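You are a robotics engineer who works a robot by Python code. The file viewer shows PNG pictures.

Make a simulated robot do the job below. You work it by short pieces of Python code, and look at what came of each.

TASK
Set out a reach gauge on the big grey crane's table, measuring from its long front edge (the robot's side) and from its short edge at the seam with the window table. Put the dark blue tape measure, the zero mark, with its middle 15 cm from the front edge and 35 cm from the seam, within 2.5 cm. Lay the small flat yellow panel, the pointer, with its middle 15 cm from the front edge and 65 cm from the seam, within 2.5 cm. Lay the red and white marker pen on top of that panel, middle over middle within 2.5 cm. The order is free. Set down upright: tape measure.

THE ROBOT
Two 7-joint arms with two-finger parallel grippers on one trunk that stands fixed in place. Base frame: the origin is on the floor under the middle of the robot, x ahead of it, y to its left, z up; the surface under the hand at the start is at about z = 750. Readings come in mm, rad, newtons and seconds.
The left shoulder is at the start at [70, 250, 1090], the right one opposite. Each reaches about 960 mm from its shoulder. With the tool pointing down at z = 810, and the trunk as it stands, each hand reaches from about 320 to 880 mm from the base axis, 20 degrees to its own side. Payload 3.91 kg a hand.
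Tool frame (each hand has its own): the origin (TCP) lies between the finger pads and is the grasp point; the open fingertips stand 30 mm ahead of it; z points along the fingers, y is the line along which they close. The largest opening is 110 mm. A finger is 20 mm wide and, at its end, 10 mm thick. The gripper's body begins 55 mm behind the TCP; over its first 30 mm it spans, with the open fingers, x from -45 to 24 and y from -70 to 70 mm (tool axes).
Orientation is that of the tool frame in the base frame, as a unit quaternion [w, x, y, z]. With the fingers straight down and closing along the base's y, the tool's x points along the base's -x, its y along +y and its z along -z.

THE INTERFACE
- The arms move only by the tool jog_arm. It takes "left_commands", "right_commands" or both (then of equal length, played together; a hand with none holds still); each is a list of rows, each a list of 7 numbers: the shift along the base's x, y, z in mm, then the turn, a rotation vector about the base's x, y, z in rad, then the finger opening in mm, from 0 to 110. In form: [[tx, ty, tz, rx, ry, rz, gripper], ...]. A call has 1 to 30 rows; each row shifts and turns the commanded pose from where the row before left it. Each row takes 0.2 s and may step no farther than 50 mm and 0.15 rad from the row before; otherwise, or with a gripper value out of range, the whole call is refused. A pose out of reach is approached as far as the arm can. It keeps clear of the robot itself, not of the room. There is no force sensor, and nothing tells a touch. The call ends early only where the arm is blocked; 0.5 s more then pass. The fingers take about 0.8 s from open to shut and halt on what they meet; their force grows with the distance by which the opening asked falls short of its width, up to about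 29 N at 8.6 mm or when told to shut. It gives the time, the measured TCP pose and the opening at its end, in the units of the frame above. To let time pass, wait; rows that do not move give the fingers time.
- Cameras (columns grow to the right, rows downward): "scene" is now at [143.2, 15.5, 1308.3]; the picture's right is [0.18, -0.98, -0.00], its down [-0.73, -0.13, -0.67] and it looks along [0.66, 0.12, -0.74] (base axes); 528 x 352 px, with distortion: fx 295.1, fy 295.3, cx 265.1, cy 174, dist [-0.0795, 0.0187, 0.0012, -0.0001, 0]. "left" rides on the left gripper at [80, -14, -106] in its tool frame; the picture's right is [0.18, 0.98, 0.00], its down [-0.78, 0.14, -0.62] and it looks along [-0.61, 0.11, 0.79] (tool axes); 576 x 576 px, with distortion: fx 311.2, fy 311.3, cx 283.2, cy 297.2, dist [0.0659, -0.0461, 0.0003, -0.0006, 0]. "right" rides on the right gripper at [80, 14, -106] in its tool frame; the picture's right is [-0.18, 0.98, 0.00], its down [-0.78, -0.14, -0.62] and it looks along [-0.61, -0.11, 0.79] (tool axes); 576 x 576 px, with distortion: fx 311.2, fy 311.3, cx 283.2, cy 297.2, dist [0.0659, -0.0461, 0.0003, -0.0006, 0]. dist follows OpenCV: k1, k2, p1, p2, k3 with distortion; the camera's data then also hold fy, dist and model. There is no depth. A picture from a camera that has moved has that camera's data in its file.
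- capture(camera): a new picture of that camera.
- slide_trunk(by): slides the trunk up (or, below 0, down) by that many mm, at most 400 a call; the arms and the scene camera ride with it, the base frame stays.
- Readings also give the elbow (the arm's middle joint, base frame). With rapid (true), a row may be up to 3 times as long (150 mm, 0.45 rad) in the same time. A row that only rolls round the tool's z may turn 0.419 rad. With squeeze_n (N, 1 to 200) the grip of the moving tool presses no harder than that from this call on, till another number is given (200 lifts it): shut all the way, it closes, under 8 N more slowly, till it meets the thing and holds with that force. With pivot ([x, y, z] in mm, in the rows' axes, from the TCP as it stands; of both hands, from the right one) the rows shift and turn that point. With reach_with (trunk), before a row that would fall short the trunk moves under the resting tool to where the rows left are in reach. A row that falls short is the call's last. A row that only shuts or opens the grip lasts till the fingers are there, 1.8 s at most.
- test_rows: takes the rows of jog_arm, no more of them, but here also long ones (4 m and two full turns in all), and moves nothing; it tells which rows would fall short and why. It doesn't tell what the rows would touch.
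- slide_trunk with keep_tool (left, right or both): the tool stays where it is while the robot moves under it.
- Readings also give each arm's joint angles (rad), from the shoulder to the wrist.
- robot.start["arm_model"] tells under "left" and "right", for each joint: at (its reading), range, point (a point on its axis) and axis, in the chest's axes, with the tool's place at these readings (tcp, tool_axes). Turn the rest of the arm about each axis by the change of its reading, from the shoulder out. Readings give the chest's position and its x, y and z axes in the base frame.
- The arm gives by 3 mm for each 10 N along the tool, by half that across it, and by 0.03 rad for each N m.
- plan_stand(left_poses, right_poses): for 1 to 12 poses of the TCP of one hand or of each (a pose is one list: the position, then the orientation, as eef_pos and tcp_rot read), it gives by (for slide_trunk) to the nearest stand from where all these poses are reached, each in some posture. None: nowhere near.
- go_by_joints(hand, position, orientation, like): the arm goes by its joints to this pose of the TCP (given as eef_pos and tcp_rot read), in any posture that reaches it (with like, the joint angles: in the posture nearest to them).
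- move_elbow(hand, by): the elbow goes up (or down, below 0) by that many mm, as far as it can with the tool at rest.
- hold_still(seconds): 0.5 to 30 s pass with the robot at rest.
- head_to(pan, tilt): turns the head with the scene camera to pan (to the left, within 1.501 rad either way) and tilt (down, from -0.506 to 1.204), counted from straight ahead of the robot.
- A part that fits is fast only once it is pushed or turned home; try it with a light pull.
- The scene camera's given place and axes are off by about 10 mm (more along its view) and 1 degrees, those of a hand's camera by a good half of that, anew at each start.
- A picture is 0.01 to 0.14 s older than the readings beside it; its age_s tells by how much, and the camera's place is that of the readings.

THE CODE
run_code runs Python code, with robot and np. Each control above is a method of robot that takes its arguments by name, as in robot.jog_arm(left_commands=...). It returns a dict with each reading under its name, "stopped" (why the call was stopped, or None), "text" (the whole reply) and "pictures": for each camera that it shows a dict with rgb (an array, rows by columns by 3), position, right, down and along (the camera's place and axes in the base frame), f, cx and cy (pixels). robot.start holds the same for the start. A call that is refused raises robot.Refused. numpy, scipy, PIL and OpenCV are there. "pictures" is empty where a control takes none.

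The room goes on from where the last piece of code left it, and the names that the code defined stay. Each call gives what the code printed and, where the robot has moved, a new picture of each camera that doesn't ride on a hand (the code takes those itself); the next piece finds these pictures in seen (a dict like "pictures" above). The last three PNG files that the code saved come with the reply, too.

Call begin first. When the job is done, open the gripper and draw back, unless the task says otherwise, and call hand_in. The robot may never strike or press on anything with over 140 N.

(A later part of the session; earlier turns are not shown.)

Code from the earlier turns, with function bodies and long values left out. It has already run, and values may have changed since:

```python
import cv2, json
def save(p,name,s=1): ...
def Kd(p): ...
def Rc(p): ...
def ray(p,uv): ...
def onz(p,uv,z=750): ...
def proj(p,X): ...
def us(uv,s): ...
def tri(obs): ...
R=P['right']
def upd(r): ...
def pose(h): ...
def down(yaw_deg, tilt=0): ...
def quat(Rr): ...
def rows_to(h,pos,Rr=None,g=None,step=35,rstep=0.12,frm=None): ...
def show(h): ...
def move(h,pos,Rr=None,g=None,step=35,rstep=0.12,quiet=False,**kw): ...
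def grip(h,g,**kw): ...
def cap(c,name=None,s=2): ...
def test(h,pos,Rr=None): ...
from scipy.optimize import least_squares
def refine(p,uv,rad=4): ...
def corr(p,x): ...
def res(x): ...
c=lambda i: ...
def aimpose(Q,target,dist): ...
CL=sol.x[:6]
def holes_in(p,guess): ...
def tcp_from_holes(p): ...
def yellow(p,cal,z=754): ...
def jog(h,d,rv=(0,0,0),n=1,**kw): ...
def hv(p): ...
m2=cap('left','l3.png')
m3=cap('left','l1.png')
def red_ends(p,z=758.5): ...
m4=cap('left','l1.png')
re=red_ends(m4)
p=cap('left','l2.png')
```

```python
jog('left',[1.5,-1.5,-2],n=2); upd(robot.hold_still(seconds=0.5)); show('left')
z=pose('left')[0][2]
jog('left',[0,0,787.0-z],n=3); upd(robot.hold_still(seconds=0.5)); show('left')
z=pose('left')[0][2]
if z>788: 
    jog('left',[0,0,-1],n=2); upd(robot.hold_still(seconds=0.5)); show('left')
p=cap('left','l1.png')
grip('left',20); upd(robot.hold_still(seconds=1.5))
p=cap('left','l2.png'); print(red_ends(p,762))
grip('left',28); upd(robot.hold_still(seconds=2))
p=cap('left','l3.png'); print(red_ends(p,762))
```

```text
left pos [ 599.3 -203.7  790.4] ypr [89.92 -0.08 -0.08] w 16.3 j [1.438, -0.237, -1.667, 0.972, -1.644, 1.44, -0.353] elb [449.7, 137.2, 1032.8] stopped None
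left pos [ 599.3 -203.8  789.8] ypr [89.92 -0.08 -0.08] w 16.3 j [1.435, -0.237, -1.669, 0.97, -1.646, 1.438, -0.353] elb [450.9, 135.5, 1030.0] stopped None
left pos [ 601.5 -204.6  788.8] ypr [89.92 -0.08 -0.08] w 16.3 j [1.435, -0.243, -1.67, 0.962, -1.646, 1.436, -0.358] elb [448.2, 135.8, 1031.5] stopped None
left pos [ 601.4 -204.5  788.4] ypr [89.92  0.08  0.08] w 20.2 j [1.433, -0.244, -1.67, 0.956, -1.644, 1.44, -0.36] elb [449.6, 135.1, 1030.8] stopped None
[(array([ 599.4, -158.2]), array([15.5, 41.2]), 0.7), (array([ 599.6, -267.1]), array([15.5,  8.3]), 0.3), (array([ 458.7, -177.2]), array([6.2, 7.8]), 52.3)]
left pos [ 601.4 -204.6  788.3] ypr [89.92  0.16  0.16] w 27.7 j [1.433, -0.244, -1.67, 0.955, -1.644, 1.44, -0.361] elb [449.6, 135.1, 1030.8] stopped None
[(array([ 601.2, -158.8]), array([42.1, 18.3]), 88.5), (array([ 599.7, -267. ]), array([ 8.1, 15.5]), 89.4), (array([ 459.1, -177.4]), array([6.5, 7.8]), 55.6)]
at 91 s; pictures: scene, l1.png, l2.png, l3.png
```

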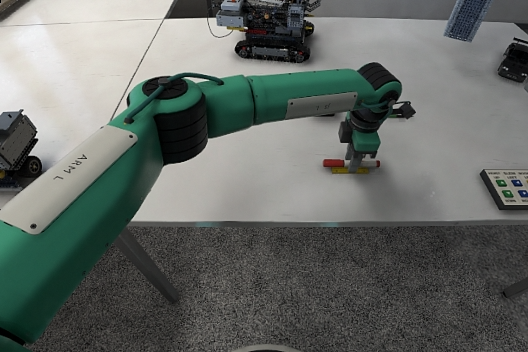

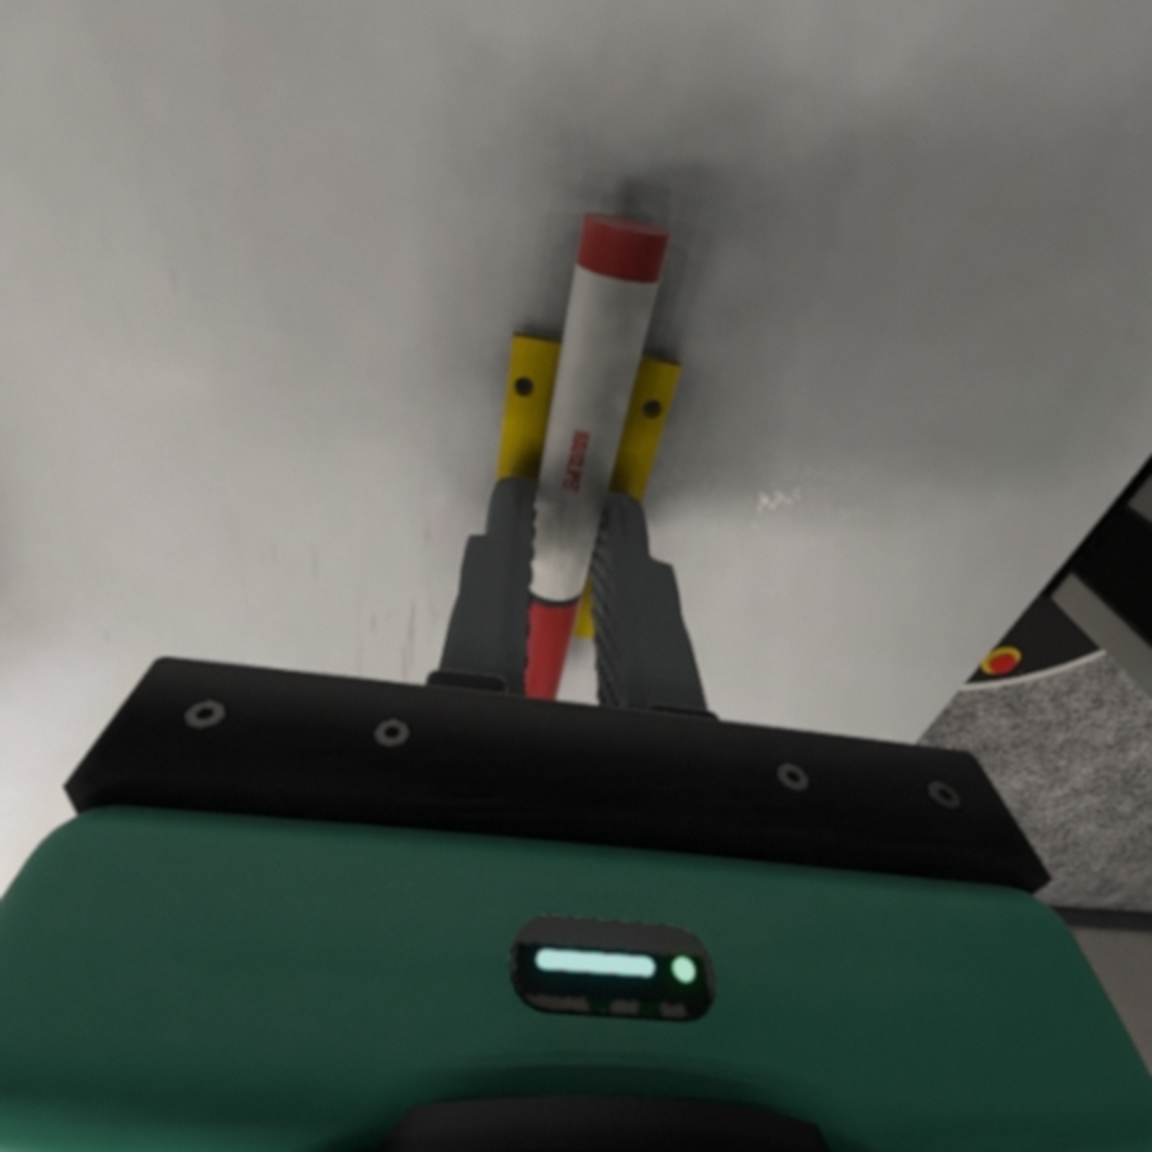

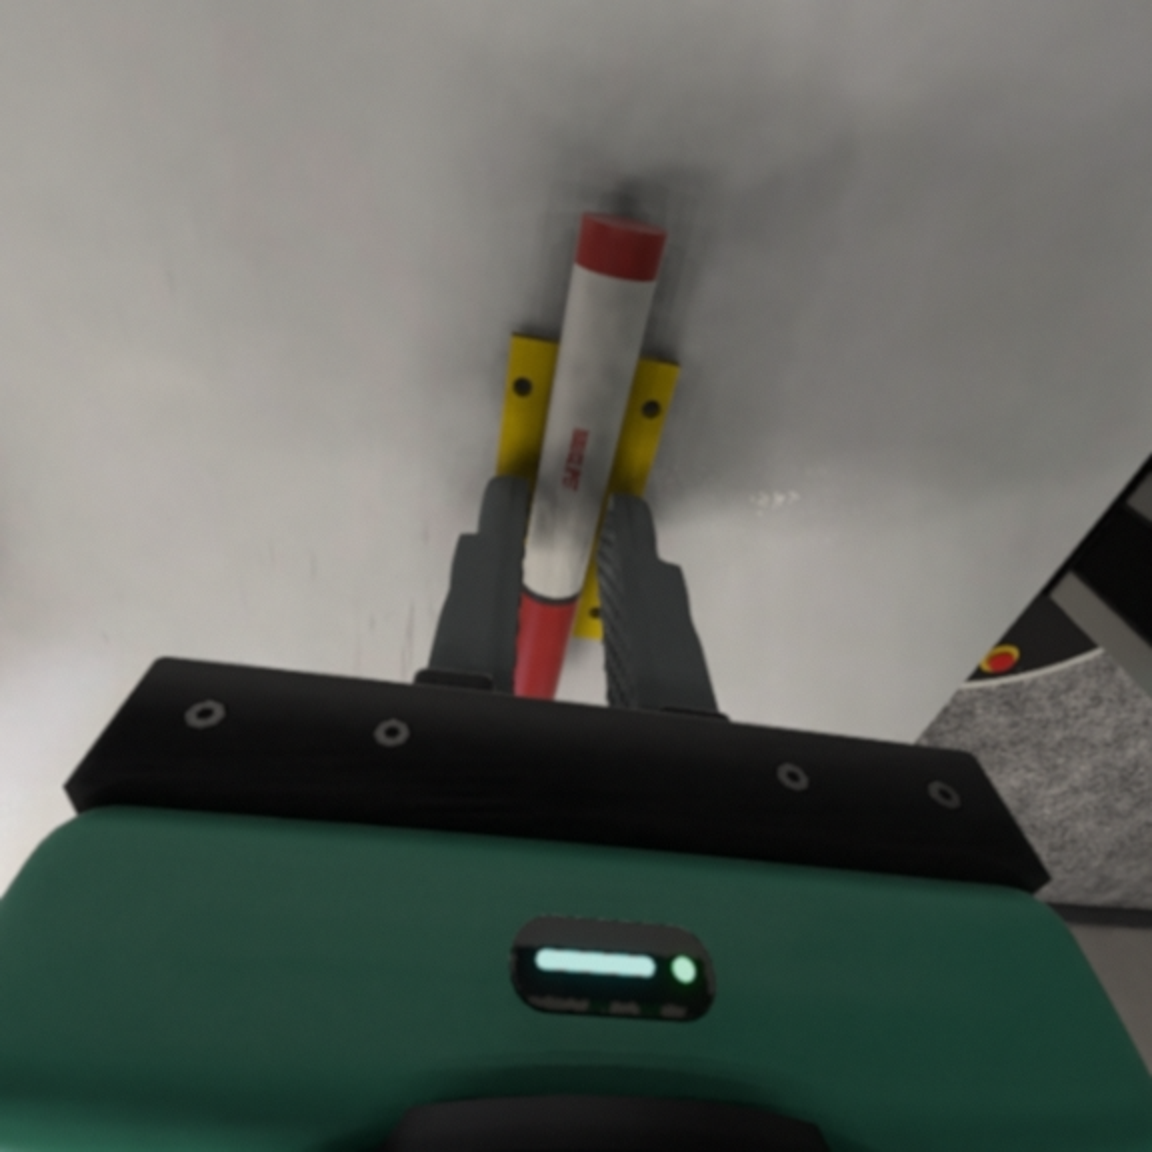

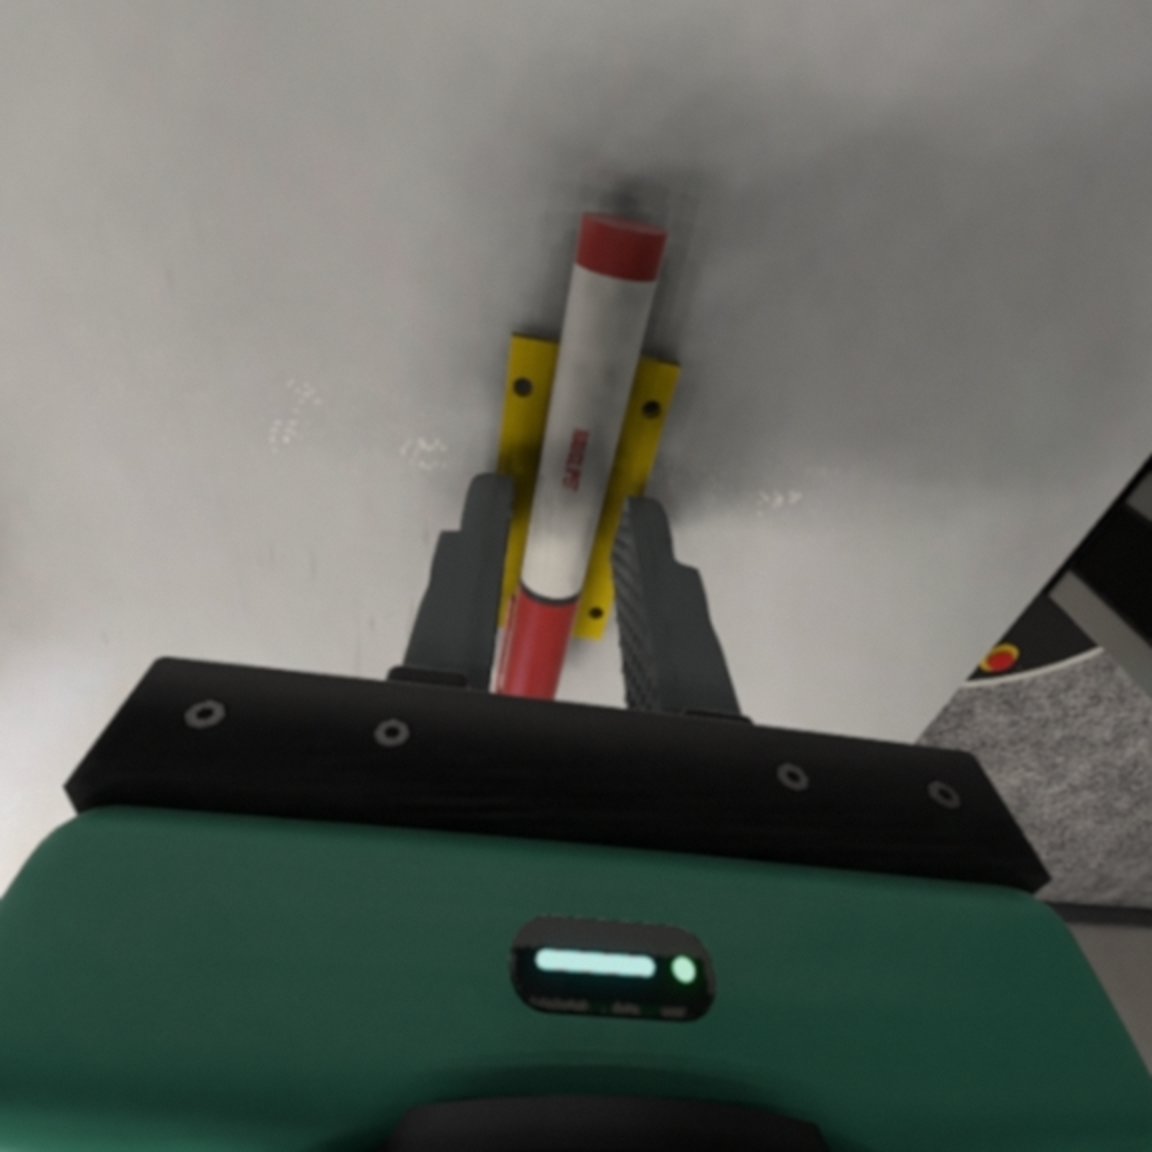

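```python
grip('left',45)
move('left',[601,-204,870],down(90),step=12)
upd(robot.hold_still(seconds=0.5))
p=cap('left','l1.png'); print(red_ends(p,762))
move('left',[580,-100,960],down(90),g=110,step=35)
move('left',[520,340,1040],down(20),step=40)
test('right',[760,-165,920],down(0))
move('right',[720,-200,960],down(0),step=35)
upd(robot.hold_still(seconds=0.5))
RV=[cap('right','r1.png')]
```

```text
left pos [ 601.3 -204.4  788.2] ypr [90.    0.24 -0.24] w 44.9 j [1.431, -0.239, -1.667, 0.962, -1.642, 1.435, -0.36] elb [449.6, 137.2, 1030.1] stopped None
left pos [ 597.9 -203.8  869.6] ypr [90.   -0.32  0.16] w 44.9 j [1.548, -0.223, -1.602, 1.019, -1.585, 1.534, -0.328] elb [455.7, 142.0, 1077.6] stopped None
[(array([ 601. , -158.1]), array([47.6, 16.7]), 89.3), (array([ 599.8, -267.7]), array([ 7.7, 15.2]), 88.4)]
left pos [580.4 -98.6 960.6] ypr [89.84 -0.08 -0.24] w 109.9 j [1.662, 0.066, -1.513, 1.389, -1.496, 1.641, -0.244] elb [469.3, 258.0, 1122.9] stopped None
left pos [ 519.9  342.2 1040.5] ypr [20.15  0.02  0.11] w 109.9 j [1.677, 1.087, -1.318, 1.913, -1.403, 1.878, -1.93] elb [273.1, 595.8, 1115.3] stopped None
every row is in reach
right pos [ 719.7 -199.5  959.1] ypr [-0.11 -0.11 -0.11] w 110.3 j [1.581, 0.511, -1.403, 1.244, -1.623, 1.733, -2.41] elb [428.5, -428.1, 1092.6] stopped None
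at 101 s; pictures: scene, l1.png, r1.png
```

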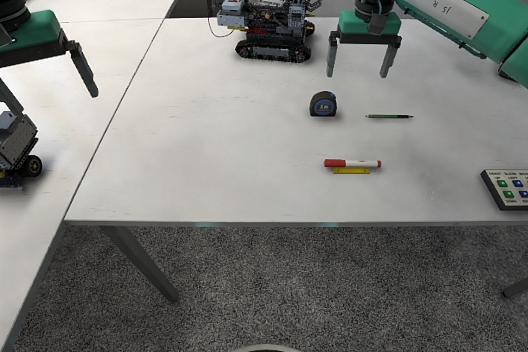

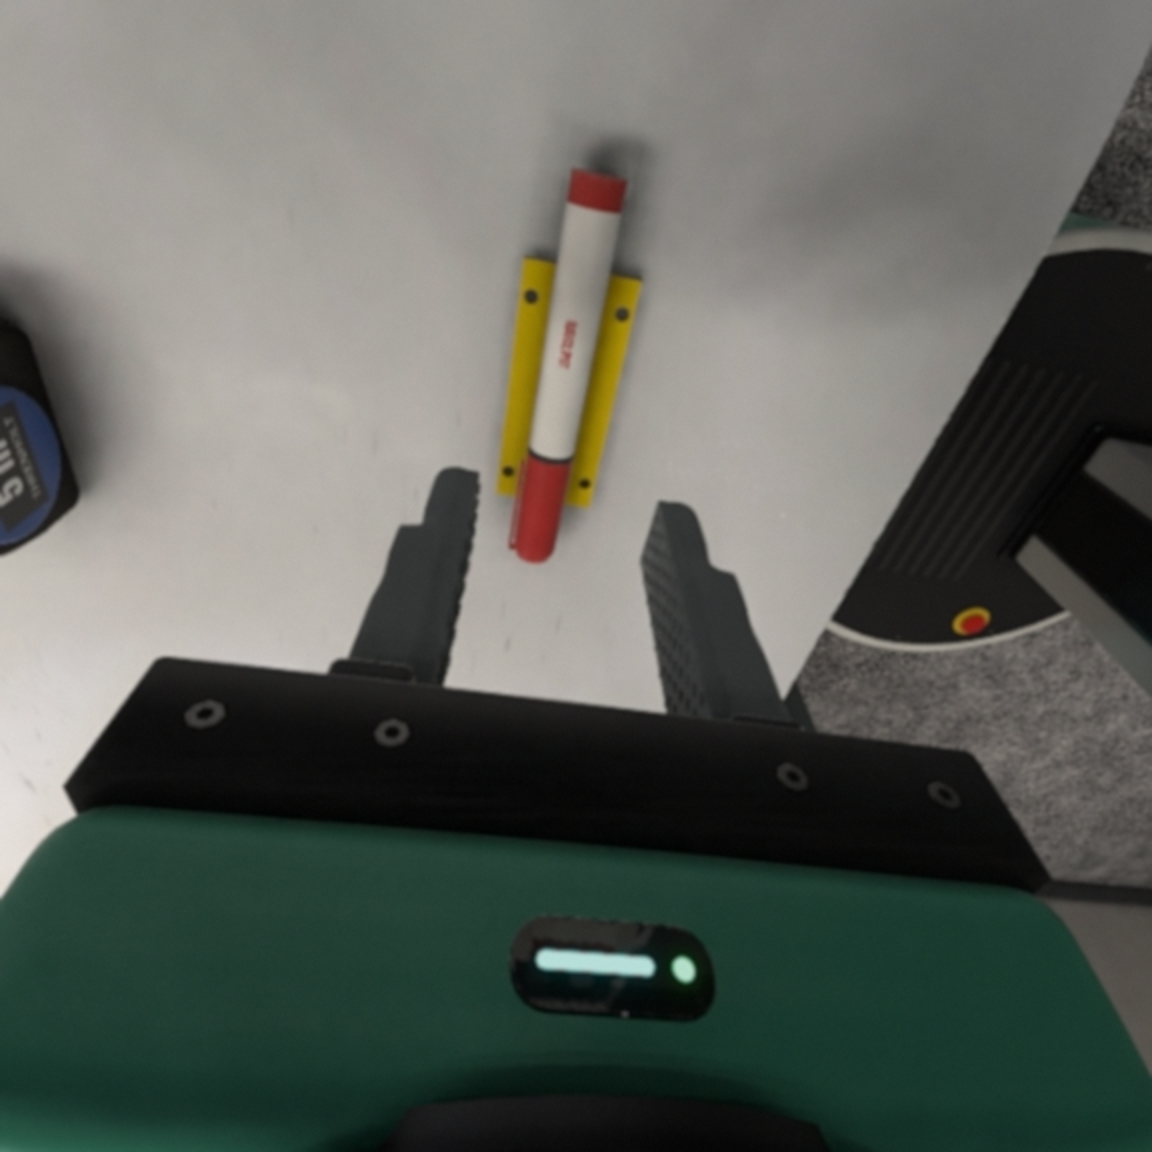

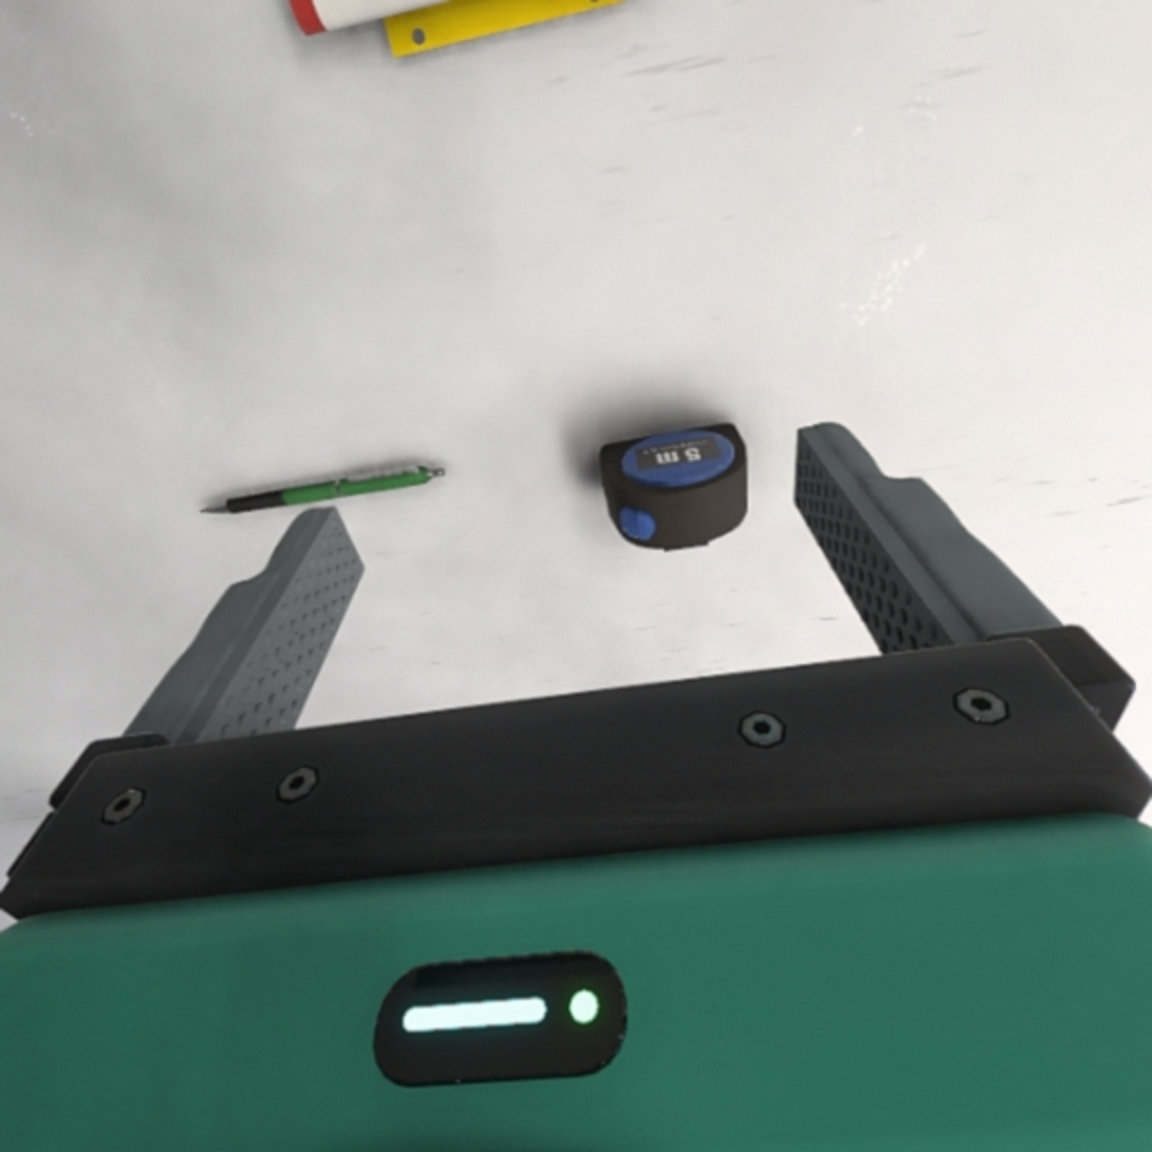

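```python
test('right',[797,-160,930],down(-90))
test('right',[797,-160,805],down(-90))
move('right',[690,-200,930],down(-45),step=30)
upd(robot.hold_still(seconds=0.5)); RV.append(cap('right','r1.png'))
move('right',[785,-175,930],down(-90),step=30)
upd(robot.hold_still(seconds=0.5)); RV.append(cap('right','r2.png'))
```

```text
every row is in reach
every row is in reach
right pos [ 690.5 -199.3  930.3] ypr [-44.67   0.09  -0.21] w 110.3 j [1.525, 0.571, -1.398, 1.381, -1.639, 1.71, -1.559] elb [415.9, -448.8, 1071.2] stopped None
right pos [ 784.9 -175.   930.5] ypr [-90.49   0.    -0.16] w 110.3 j [1.559, 0.305, -1.403, 0.869, -1.691, 1.686, -1.009] elb [458.1, -351.9, 1084.0] stopped None
at 106 s; pictures: scene, r1.png, r2.png
```

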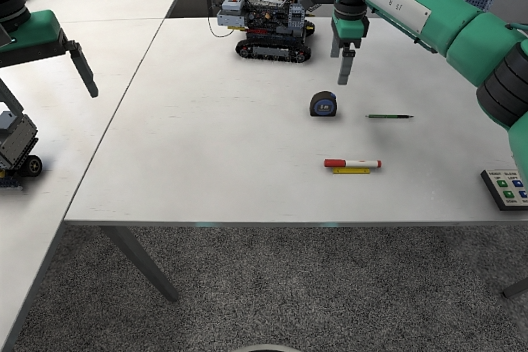

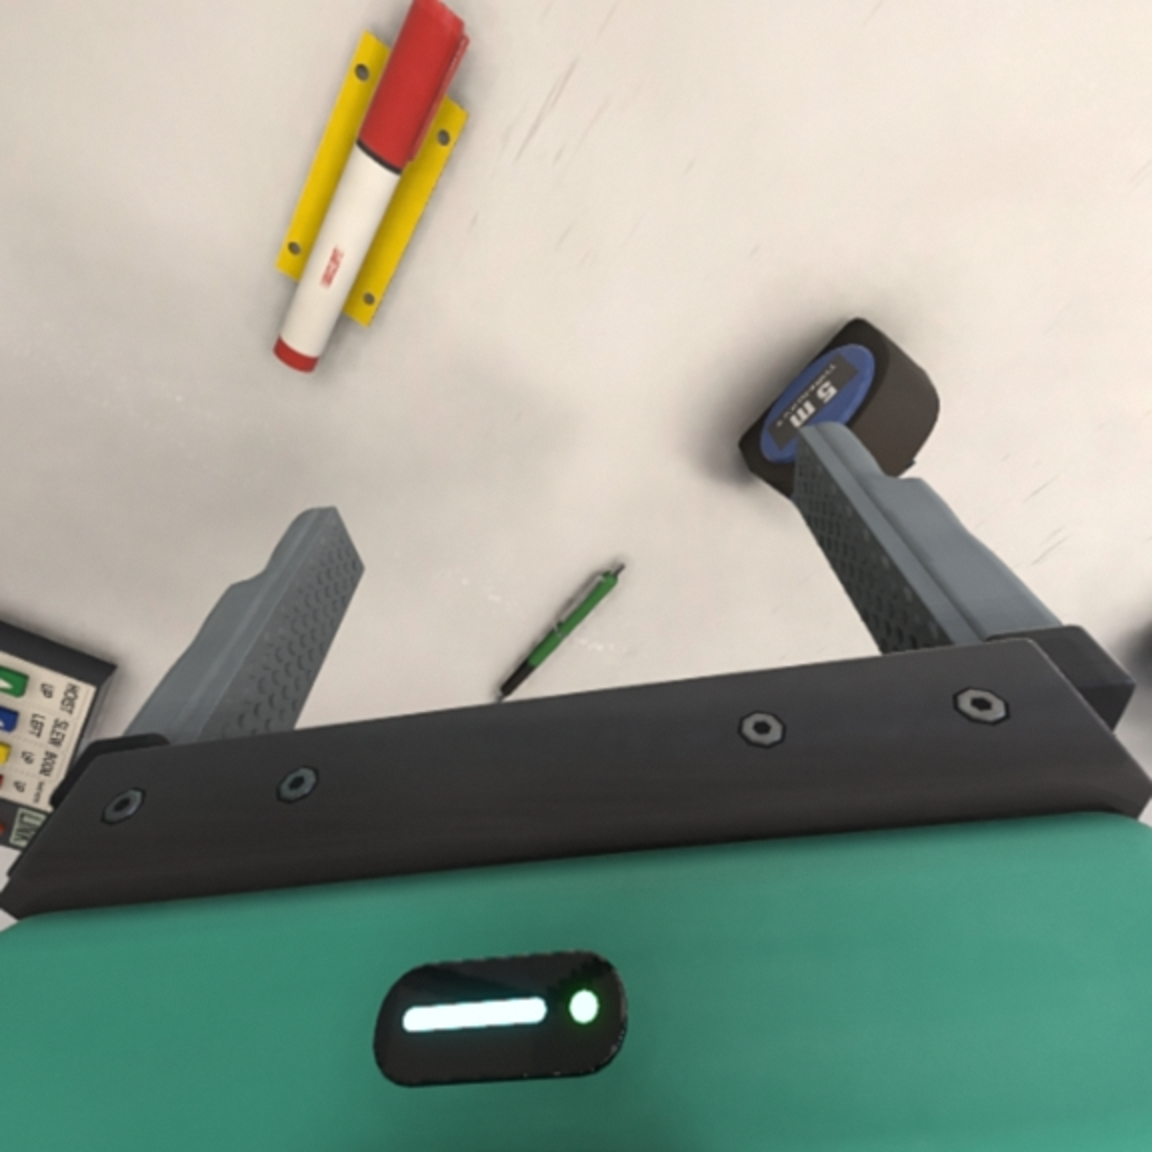

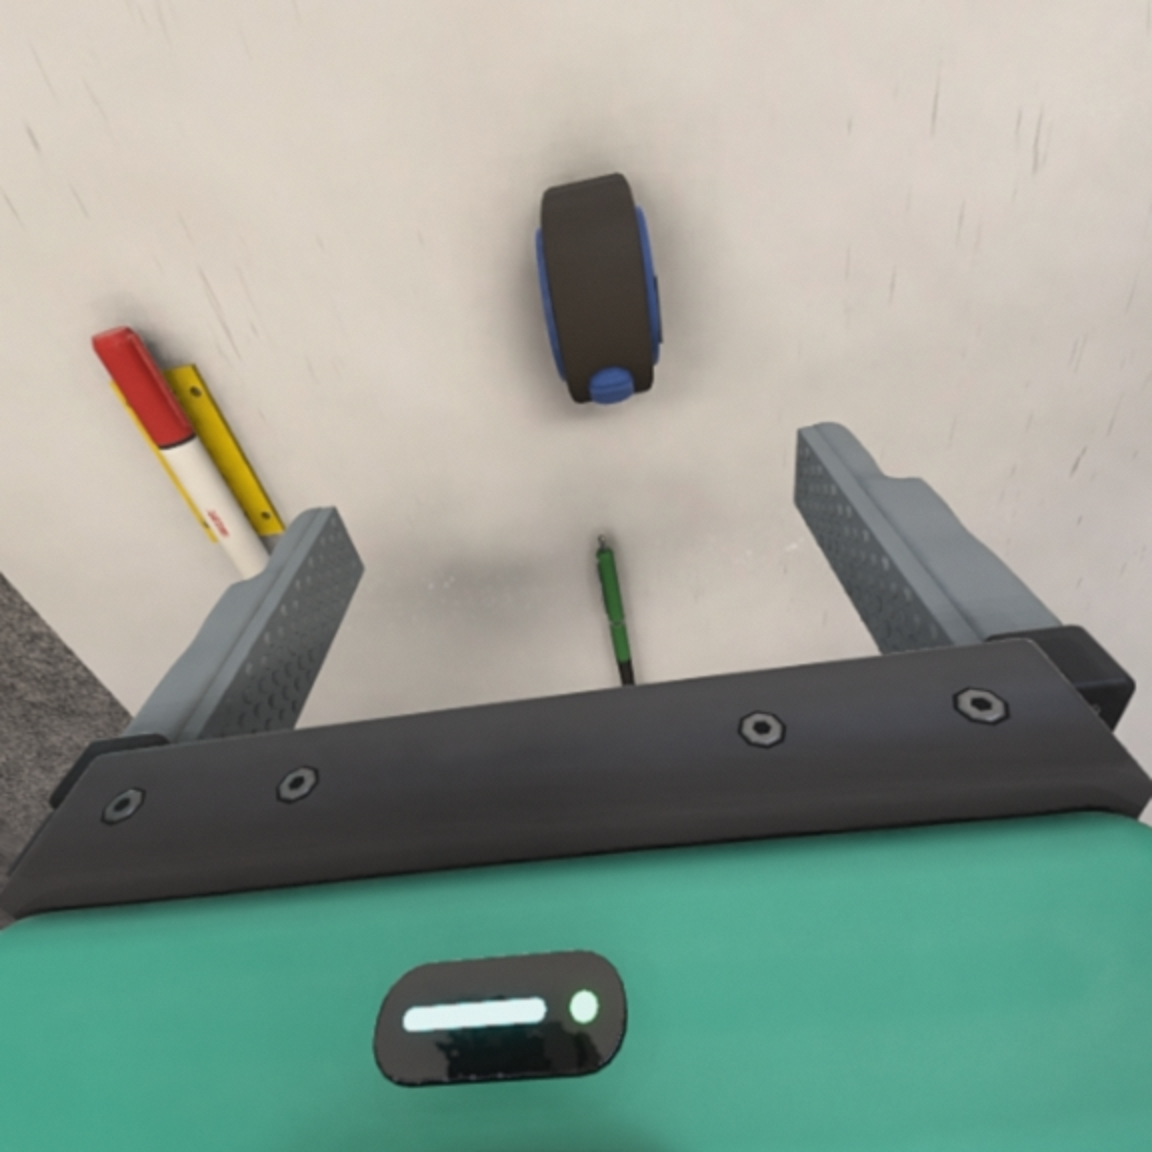

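```python
ph=np.array([onz(corr(p,CL),refine(p,us(uv,2)),754) for uv in [(584,483),(508,471),(622,314),(531,296)]]); print(ph,ph.mean(0))
obs=[(RV[1],0,(362,71)),(RV[1],1,(444,137)),(RV[1],2,(294,247)),(RV[1],3,(369,299)),(RV[0],3,(418,36)),(RV[2],1,(195,391)),(RV[2],3,(265,515)),
(RV[0],4,(443,470)),(RV[1],4,(622,565)),(RV[2],4,(602,536)),(R,4,(667,515)),(RV[0],5,(201,511)),(R,5,(488,544)),(RV[0],6,(281,497)),(RV[1],6,(531,664)),(RV[2],6,(624,660)),(R,6,(548,534))]
def res2(x):
    pts=np.vstack([ph+np.r_[x[15:17],0],x[6:15].reshape(3,3)]); out=[]
    for pp,i,uv in obs: out+=list((proj(corr(pp,x[:6]),pts[i])[0]-us(uv,2))/1.0)
    out+=list(x[:3]/5)+list(x[3:6]/0.01)+list(x[15:17]/1)+list((pts[4:,2]-755)/1.5)
    return np.array(out)
s2=least_squares(res2,np.r_[np.zeros(6),[784,-280,755,784,-420,755,784,-370,755],0,0],x_scale='jac')
CR=s2.x[:6]; print(s2.cost,CR[:3],np.degrees(CR[3:]),s2.x[6:])
r0,r1,r2=[corr(v,CR) for v in RV]
print('bottom front corners',onz(r0,us((601,446),2),751),onz(r0,us((736,423),2),751),onz(r1,us((739,444),2),751),onz(r1,us((860,318),2),751))
print('label m',tri([(r0,us((662,457),2)),(r1,us((803,413),2))]),'5',tri([(r0,us((692,453),2)),(r1,us((826,393),2))]))
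print('button',tri([(r0,us((636,523),2)),(r2,us((611,385),2))]))
print('clip',tri([(r0,us((708,544),2)),(r1,us((915,463),2)),(r2,us((657,276),2))]))
for uv in [(536,240),(560,375),(640,208),(657,360)]: print(uv,onz(r2,us(uv,2),790))
for uv in [(543,190),(622,174)]: print(uv,onz(r2,us(uv,2),752))
```

```text
[[ 584.4  -170.05  754.  ]
 [ 615.25 -170.12  754.  ]
 [ 583.95 -234.75  754.  ]
 [ 614.93 -234.93  754.  ]] [ 599.63 -202.46  754.  ]
9.045057222113725 [0.94 4.7  7.23] [ 0.37 -0.13  0.5 ] [ 784.22 -279.83  754.84  783.27 -417.9   755.53  783.23 -370.97  755.43
    1.76    0.83]
bottom front corners [ 788.17 -194.28  751.  ] [ 789.19 -123.77  751.  ] [ 788.98 -193.57  751.  ] [ 790.94 -124.06  751.  ]
label m (array([ 792.79, -164.17,  768.07]), [0.5326421329028687, 0.5326421329027629]) 5 (array([ 783.99, -151.48,  786.99]), [0.4089084053466104, 0.40890840534637973])
button (array([ 800.68, -181.89,  811.95]), [0.8075406678068611, 0.8075406678069809])
clip (array([ 820.09, -149.75,  811.24]), [0.45391512733049677, 0.5271516929471264, 0.10840258681282731])
(536, 240) [ 782.54 -135.39  790.  ]
(560, 375) [ 781.54 -181.3   790.  ]
(640, 208) [ 818.5  -133.13  790.  ]
(657, 360) [ 819.11 -183.04  790.  ]
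(543, 190) [ 786.28 -125.25  752.  ]
(622, 174) [ 816.26 -126.1   752.  ]
at 106 s; pictures: none, as the robot has not moved
```

```python
move('right',[801,-159,865],down(-90.5),g=85,step=18)
upd(robot.hold_still(seconds=0.7)); show('right')
t1=cap('right','r1.png')
```

```text
right pos [ 801.4 -157.4  865.3] ypr [-90.32   0.    -0.32] w 85.0 j [1.487, 0.223, -1.431, 0.737, -1.721, 1.588, -1.061] elb [463.7, -318.0, 1055.5] stopped None
right pos [ 801.5 -157.1  865.4] ypr [-90.32   0.    -0.16] w 85.0 j [1.487, 0.223, -1.431, 0.737, -1.721, 1.588, -1.061] elb [463.7, -318.0, 1055.5] stopped None
at 108 s; pictures: scene, r1.png
```

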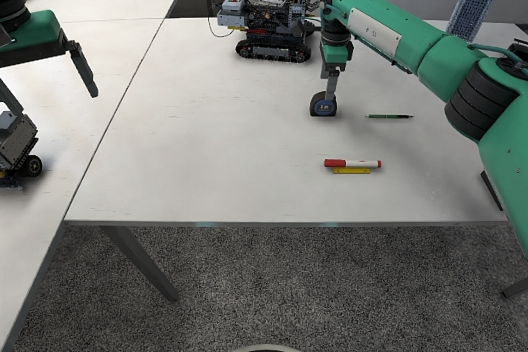

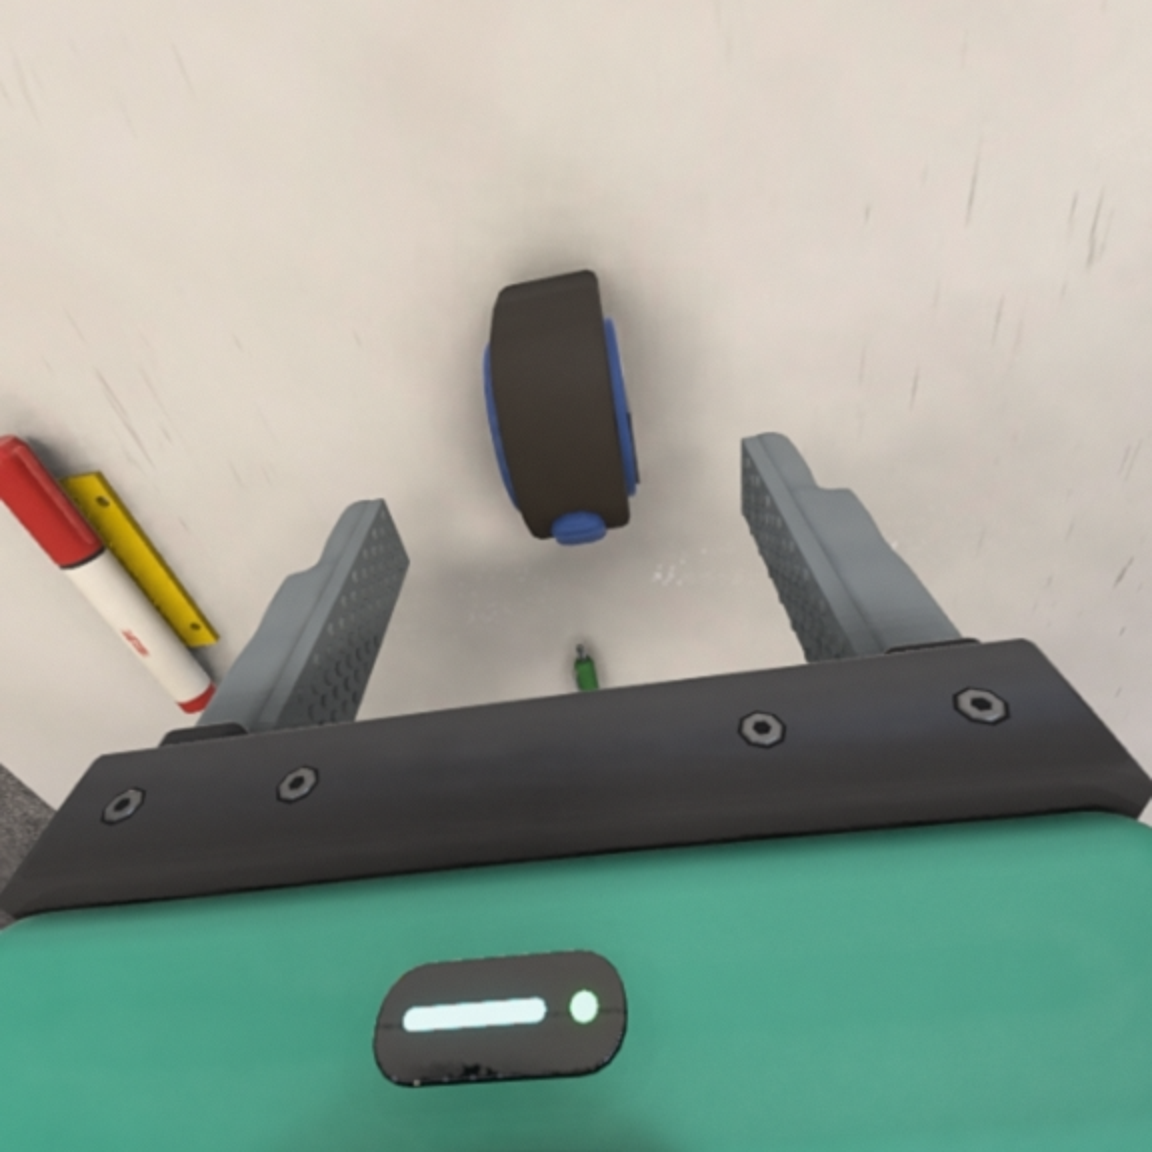

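```python
q=corr(t1,CR)
for uv in [(485,375),(508,495),(611,322),(633,485)]: print(uv,onz(q,us(uv,2),790))
for uv in [(502,288),(595,270)]: print(uv,onz(q,us(uv,2),752))
move('right',[801.5,-158.5,800],down(-90.5),step=12)
upd(robot.hold_still(seconds=0.5)); show('right')
t2=cap('right','r1.png')
q=corr(t2,CR); t,Q=t2['tcp']
for y in(-42.5,0,42.5):
  print(y,proj(q,t+Q.apply([10,y,30]))*2+.5,proj(q,t+Q.apply([-10,y,30]))*2+.5)
```

```text
(485, 375) [ 780.18 -138.64  790.  ]
(508, 495) [ 777.02 -176.92  790.  ]
(611, 322) [ 817.38 -131.57  790.  ]
(633, 485) [ 817.13 -181.15  790.  ]
(502, 288) [ 785.75 -125.15  752.  ]
(595, 270) [ 815.45 -125.76  752.  ]
right pos [ 802.5 -161.6  797.9] ypr [-90.73   0.08   0.24] w 85.0 j [1.405, 0.208, -1.449, 0.682, -1.737, 1.496, -1.087] elb [461.8, -312.0, 1021.6] stopped None
right pos [ 802.5 -161.3  798. ] ypr [-90.73   0.08   0.24] w 85.0 j [1.405, 0.208, -1.449, 0.681, -1.737, 1.496, -1.087] elb [461.8, -312.0, 1021.6] stopped None
-42.5 [[389.5  480.81]] [[417.42 549.07]]
0 [[562.57 450.33]] [[577.67 522.77]]
42.5 [[747.59 416.34]] [[748.29 494.16]]
at 110 s; pictures: scene, r1.png
```

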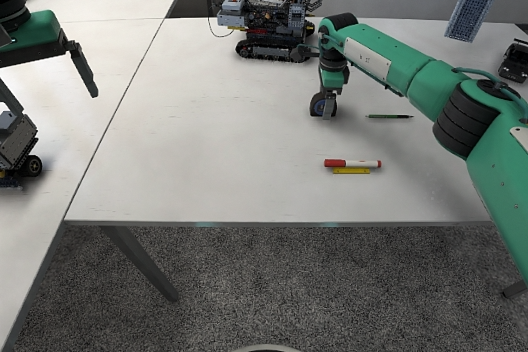

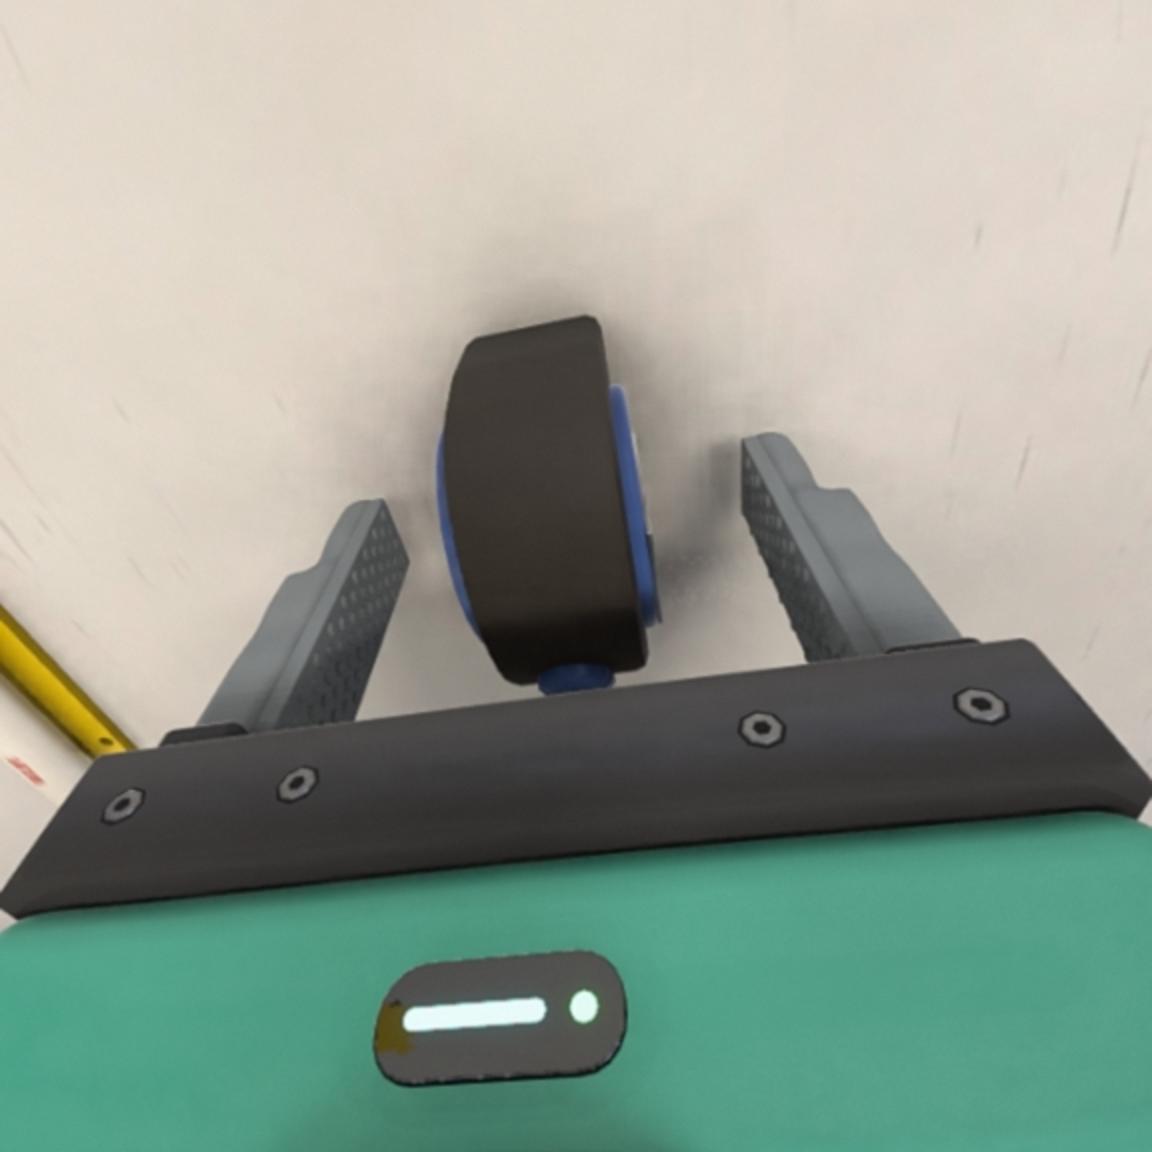

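```python
jog('right',[-2.5,4,0],n=2); upd(robot.hold_still(seconds=0.5)); show('right')
grip('right',50)
grip('right',0,squeeze_n=22)
upd(robot.hold_still(seconds=0.5)); show('right')
t3=cap('right','r1.png'); tg_pose=pose('right')
jog('right',[0,0,30],n=5); upd(robot.hold_still(seconds=0.5)); show('right')
t4=cap('right','r2.png')
```

```text
right pos [ 799.4 -157.2  800. ] ypr [-90.73   0.08   0.24] w 85.0 j [1.403, 0.211, -1.45, 0.703, -1.738, 1.497, -1.07] elb [459.8, -314.0, 1023.4] stopped None
right pos [ 799.9 -157.2  799.9] ypr [-90.73   0.16   0.32] w 50.1 j [1.405, 0.208, -1.45, 0.696, -1.738, 1.497, -1.073] elb [458.5, -312.5, 1021.7] stopped None
right pos [ 799.5 -157.   800. ] ypr [-90.49  -0.08   0.08] w 31.9 j [1.405, 0.211, -1.452, 0.705, -1.74, 1.496, -1.072] elb [461.8, -316.1, 1021.5] stopped None
right pos [ 799.6 -157.   800.1] ypr [-90.49  -0.     0.16] w 31.9 j [1.405, 0.211, -1.452, 0.705, -1.74, 1.496, -1.072] elb [461.8, -316.1, 1021.5] stopped None
right pos [ 798.7 -155.3  829.3] ypr [-90.49   0.    -0.  ] w 31.9 j [1.442, 0.227, -1.445, 0.742, -1.728, 1.538, -1.052] elb [461.9, -317.7, 1035.9] stopped None
at 116 s; pictures: scene, r1.png, r2.png
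```

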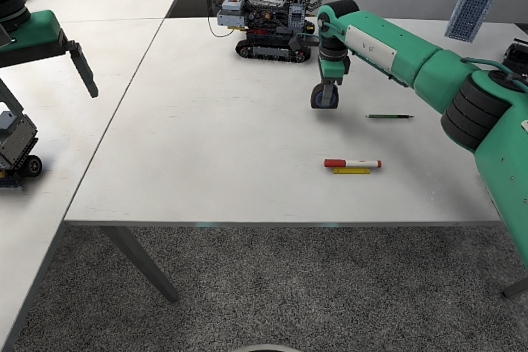

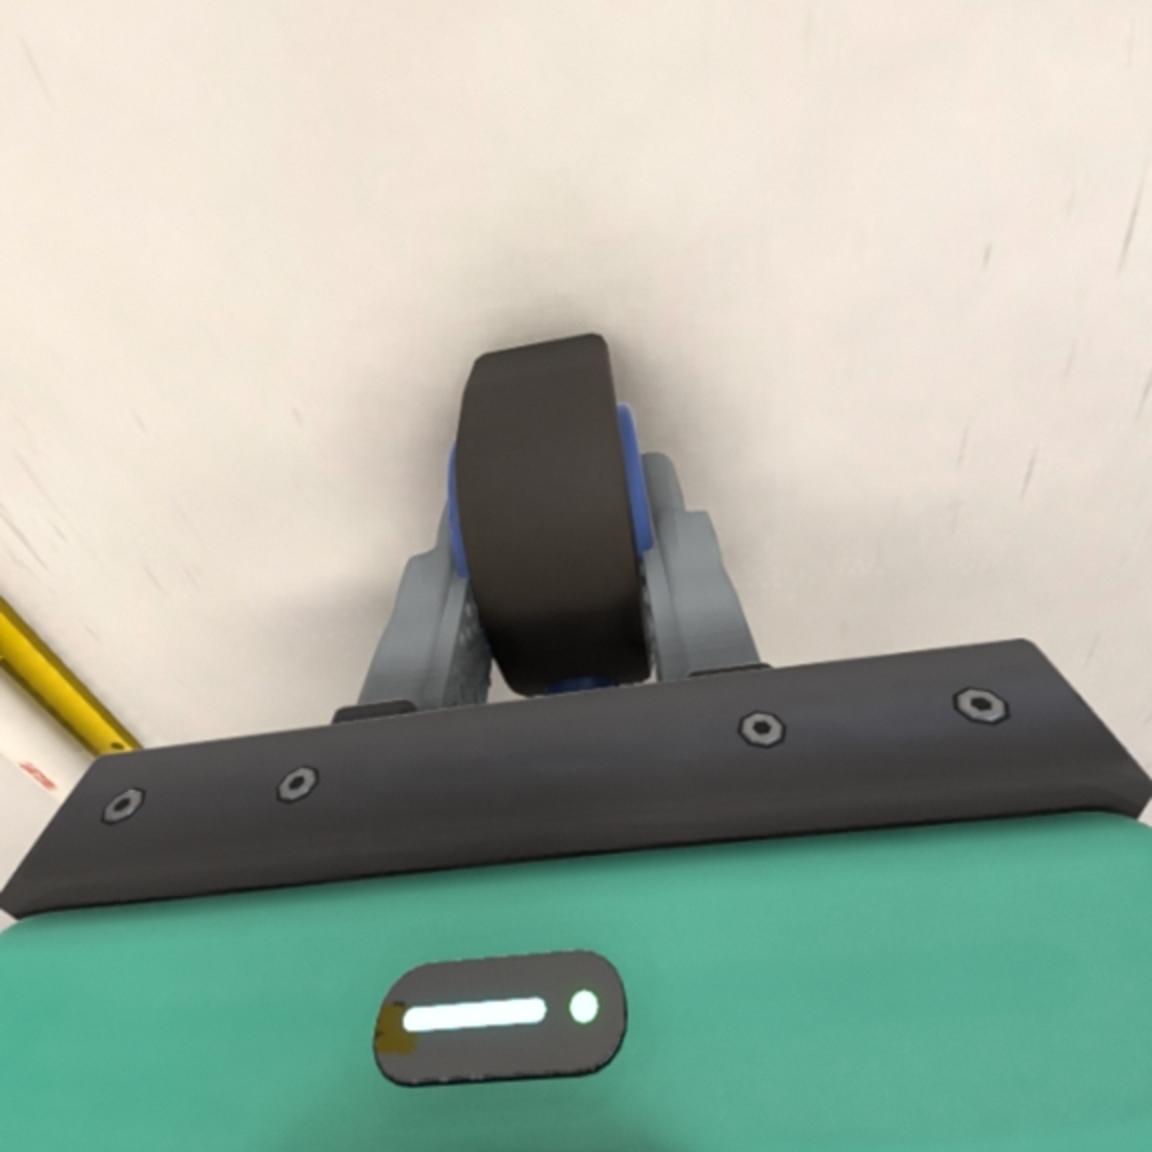

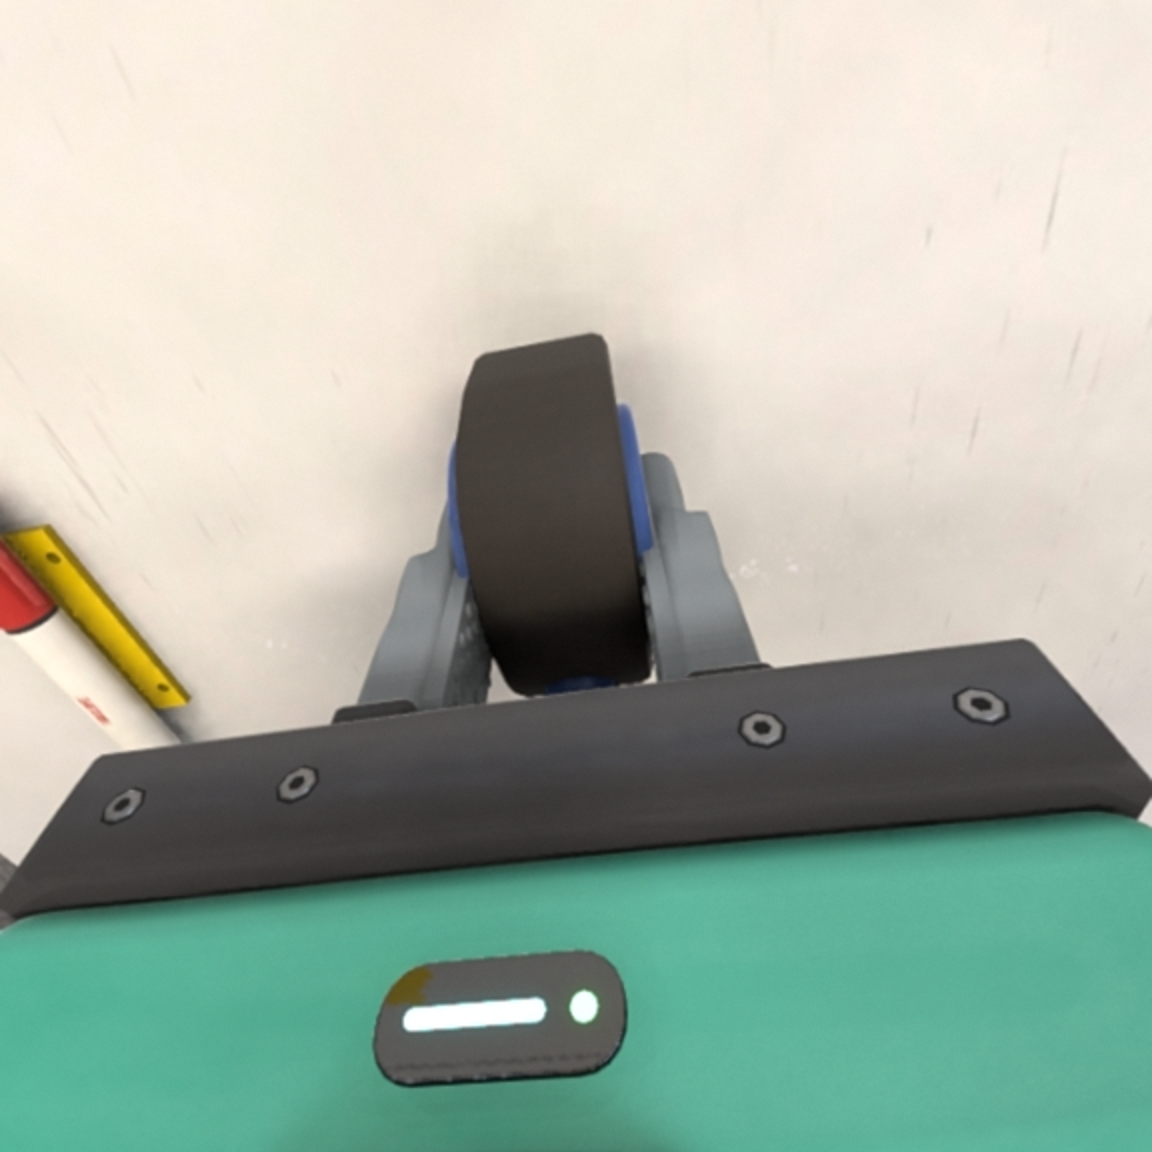

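```python
Qg=tg_pose[1]
rows=rows_to('right',[601,95.5,845],Qg,step=20)+[[0,0,-23,0,0,0,0]]*2
t=robot.test_rows(right_commands=rows)['text']; print(t)
if 'every row is in reach' in t:
    move('right',[601,95.5,845],Qg,step=20)
    upd(robot.hold_still(seconds=0.5))
    t5=cap('right','r1.png')
    move('right',[601,95.5,808],Qg,step=10)
    upd(robot.hold_still(seconds=0.5)); show('right')
    t6=cap('right','r2.png')
```

```text
every row is in reach
right pos [597.5  94.4 845.4] ypr [-90.57  -0.     0.49] w 31.9 j [1.414, 0.066, -1.473, 1.347, -1.745, 1.611, -0.291] elb [467.0, -253.9, 1024.9] stopped None
right pos [603.6  95.5 807.8] ypr [-90.57   0.16  -0.32] w 31.9 j [1.372, 0.051, -1.51, 1.302, -1.778, 1.566, -0.314] elb [464.7, -250.2, 1007.2] stopped None
right pos [603.6  95.5 807.9] ypr [-90.57   0.16  -0.32] w 31.9 j [1.372, 0.051, -1.51, 1.302, -1.778, 1.566, -0.314] elb [464.7, -250.2, 1007.2] stopped None
at 122 s; pictures: scene, r1.png, r2.png
```

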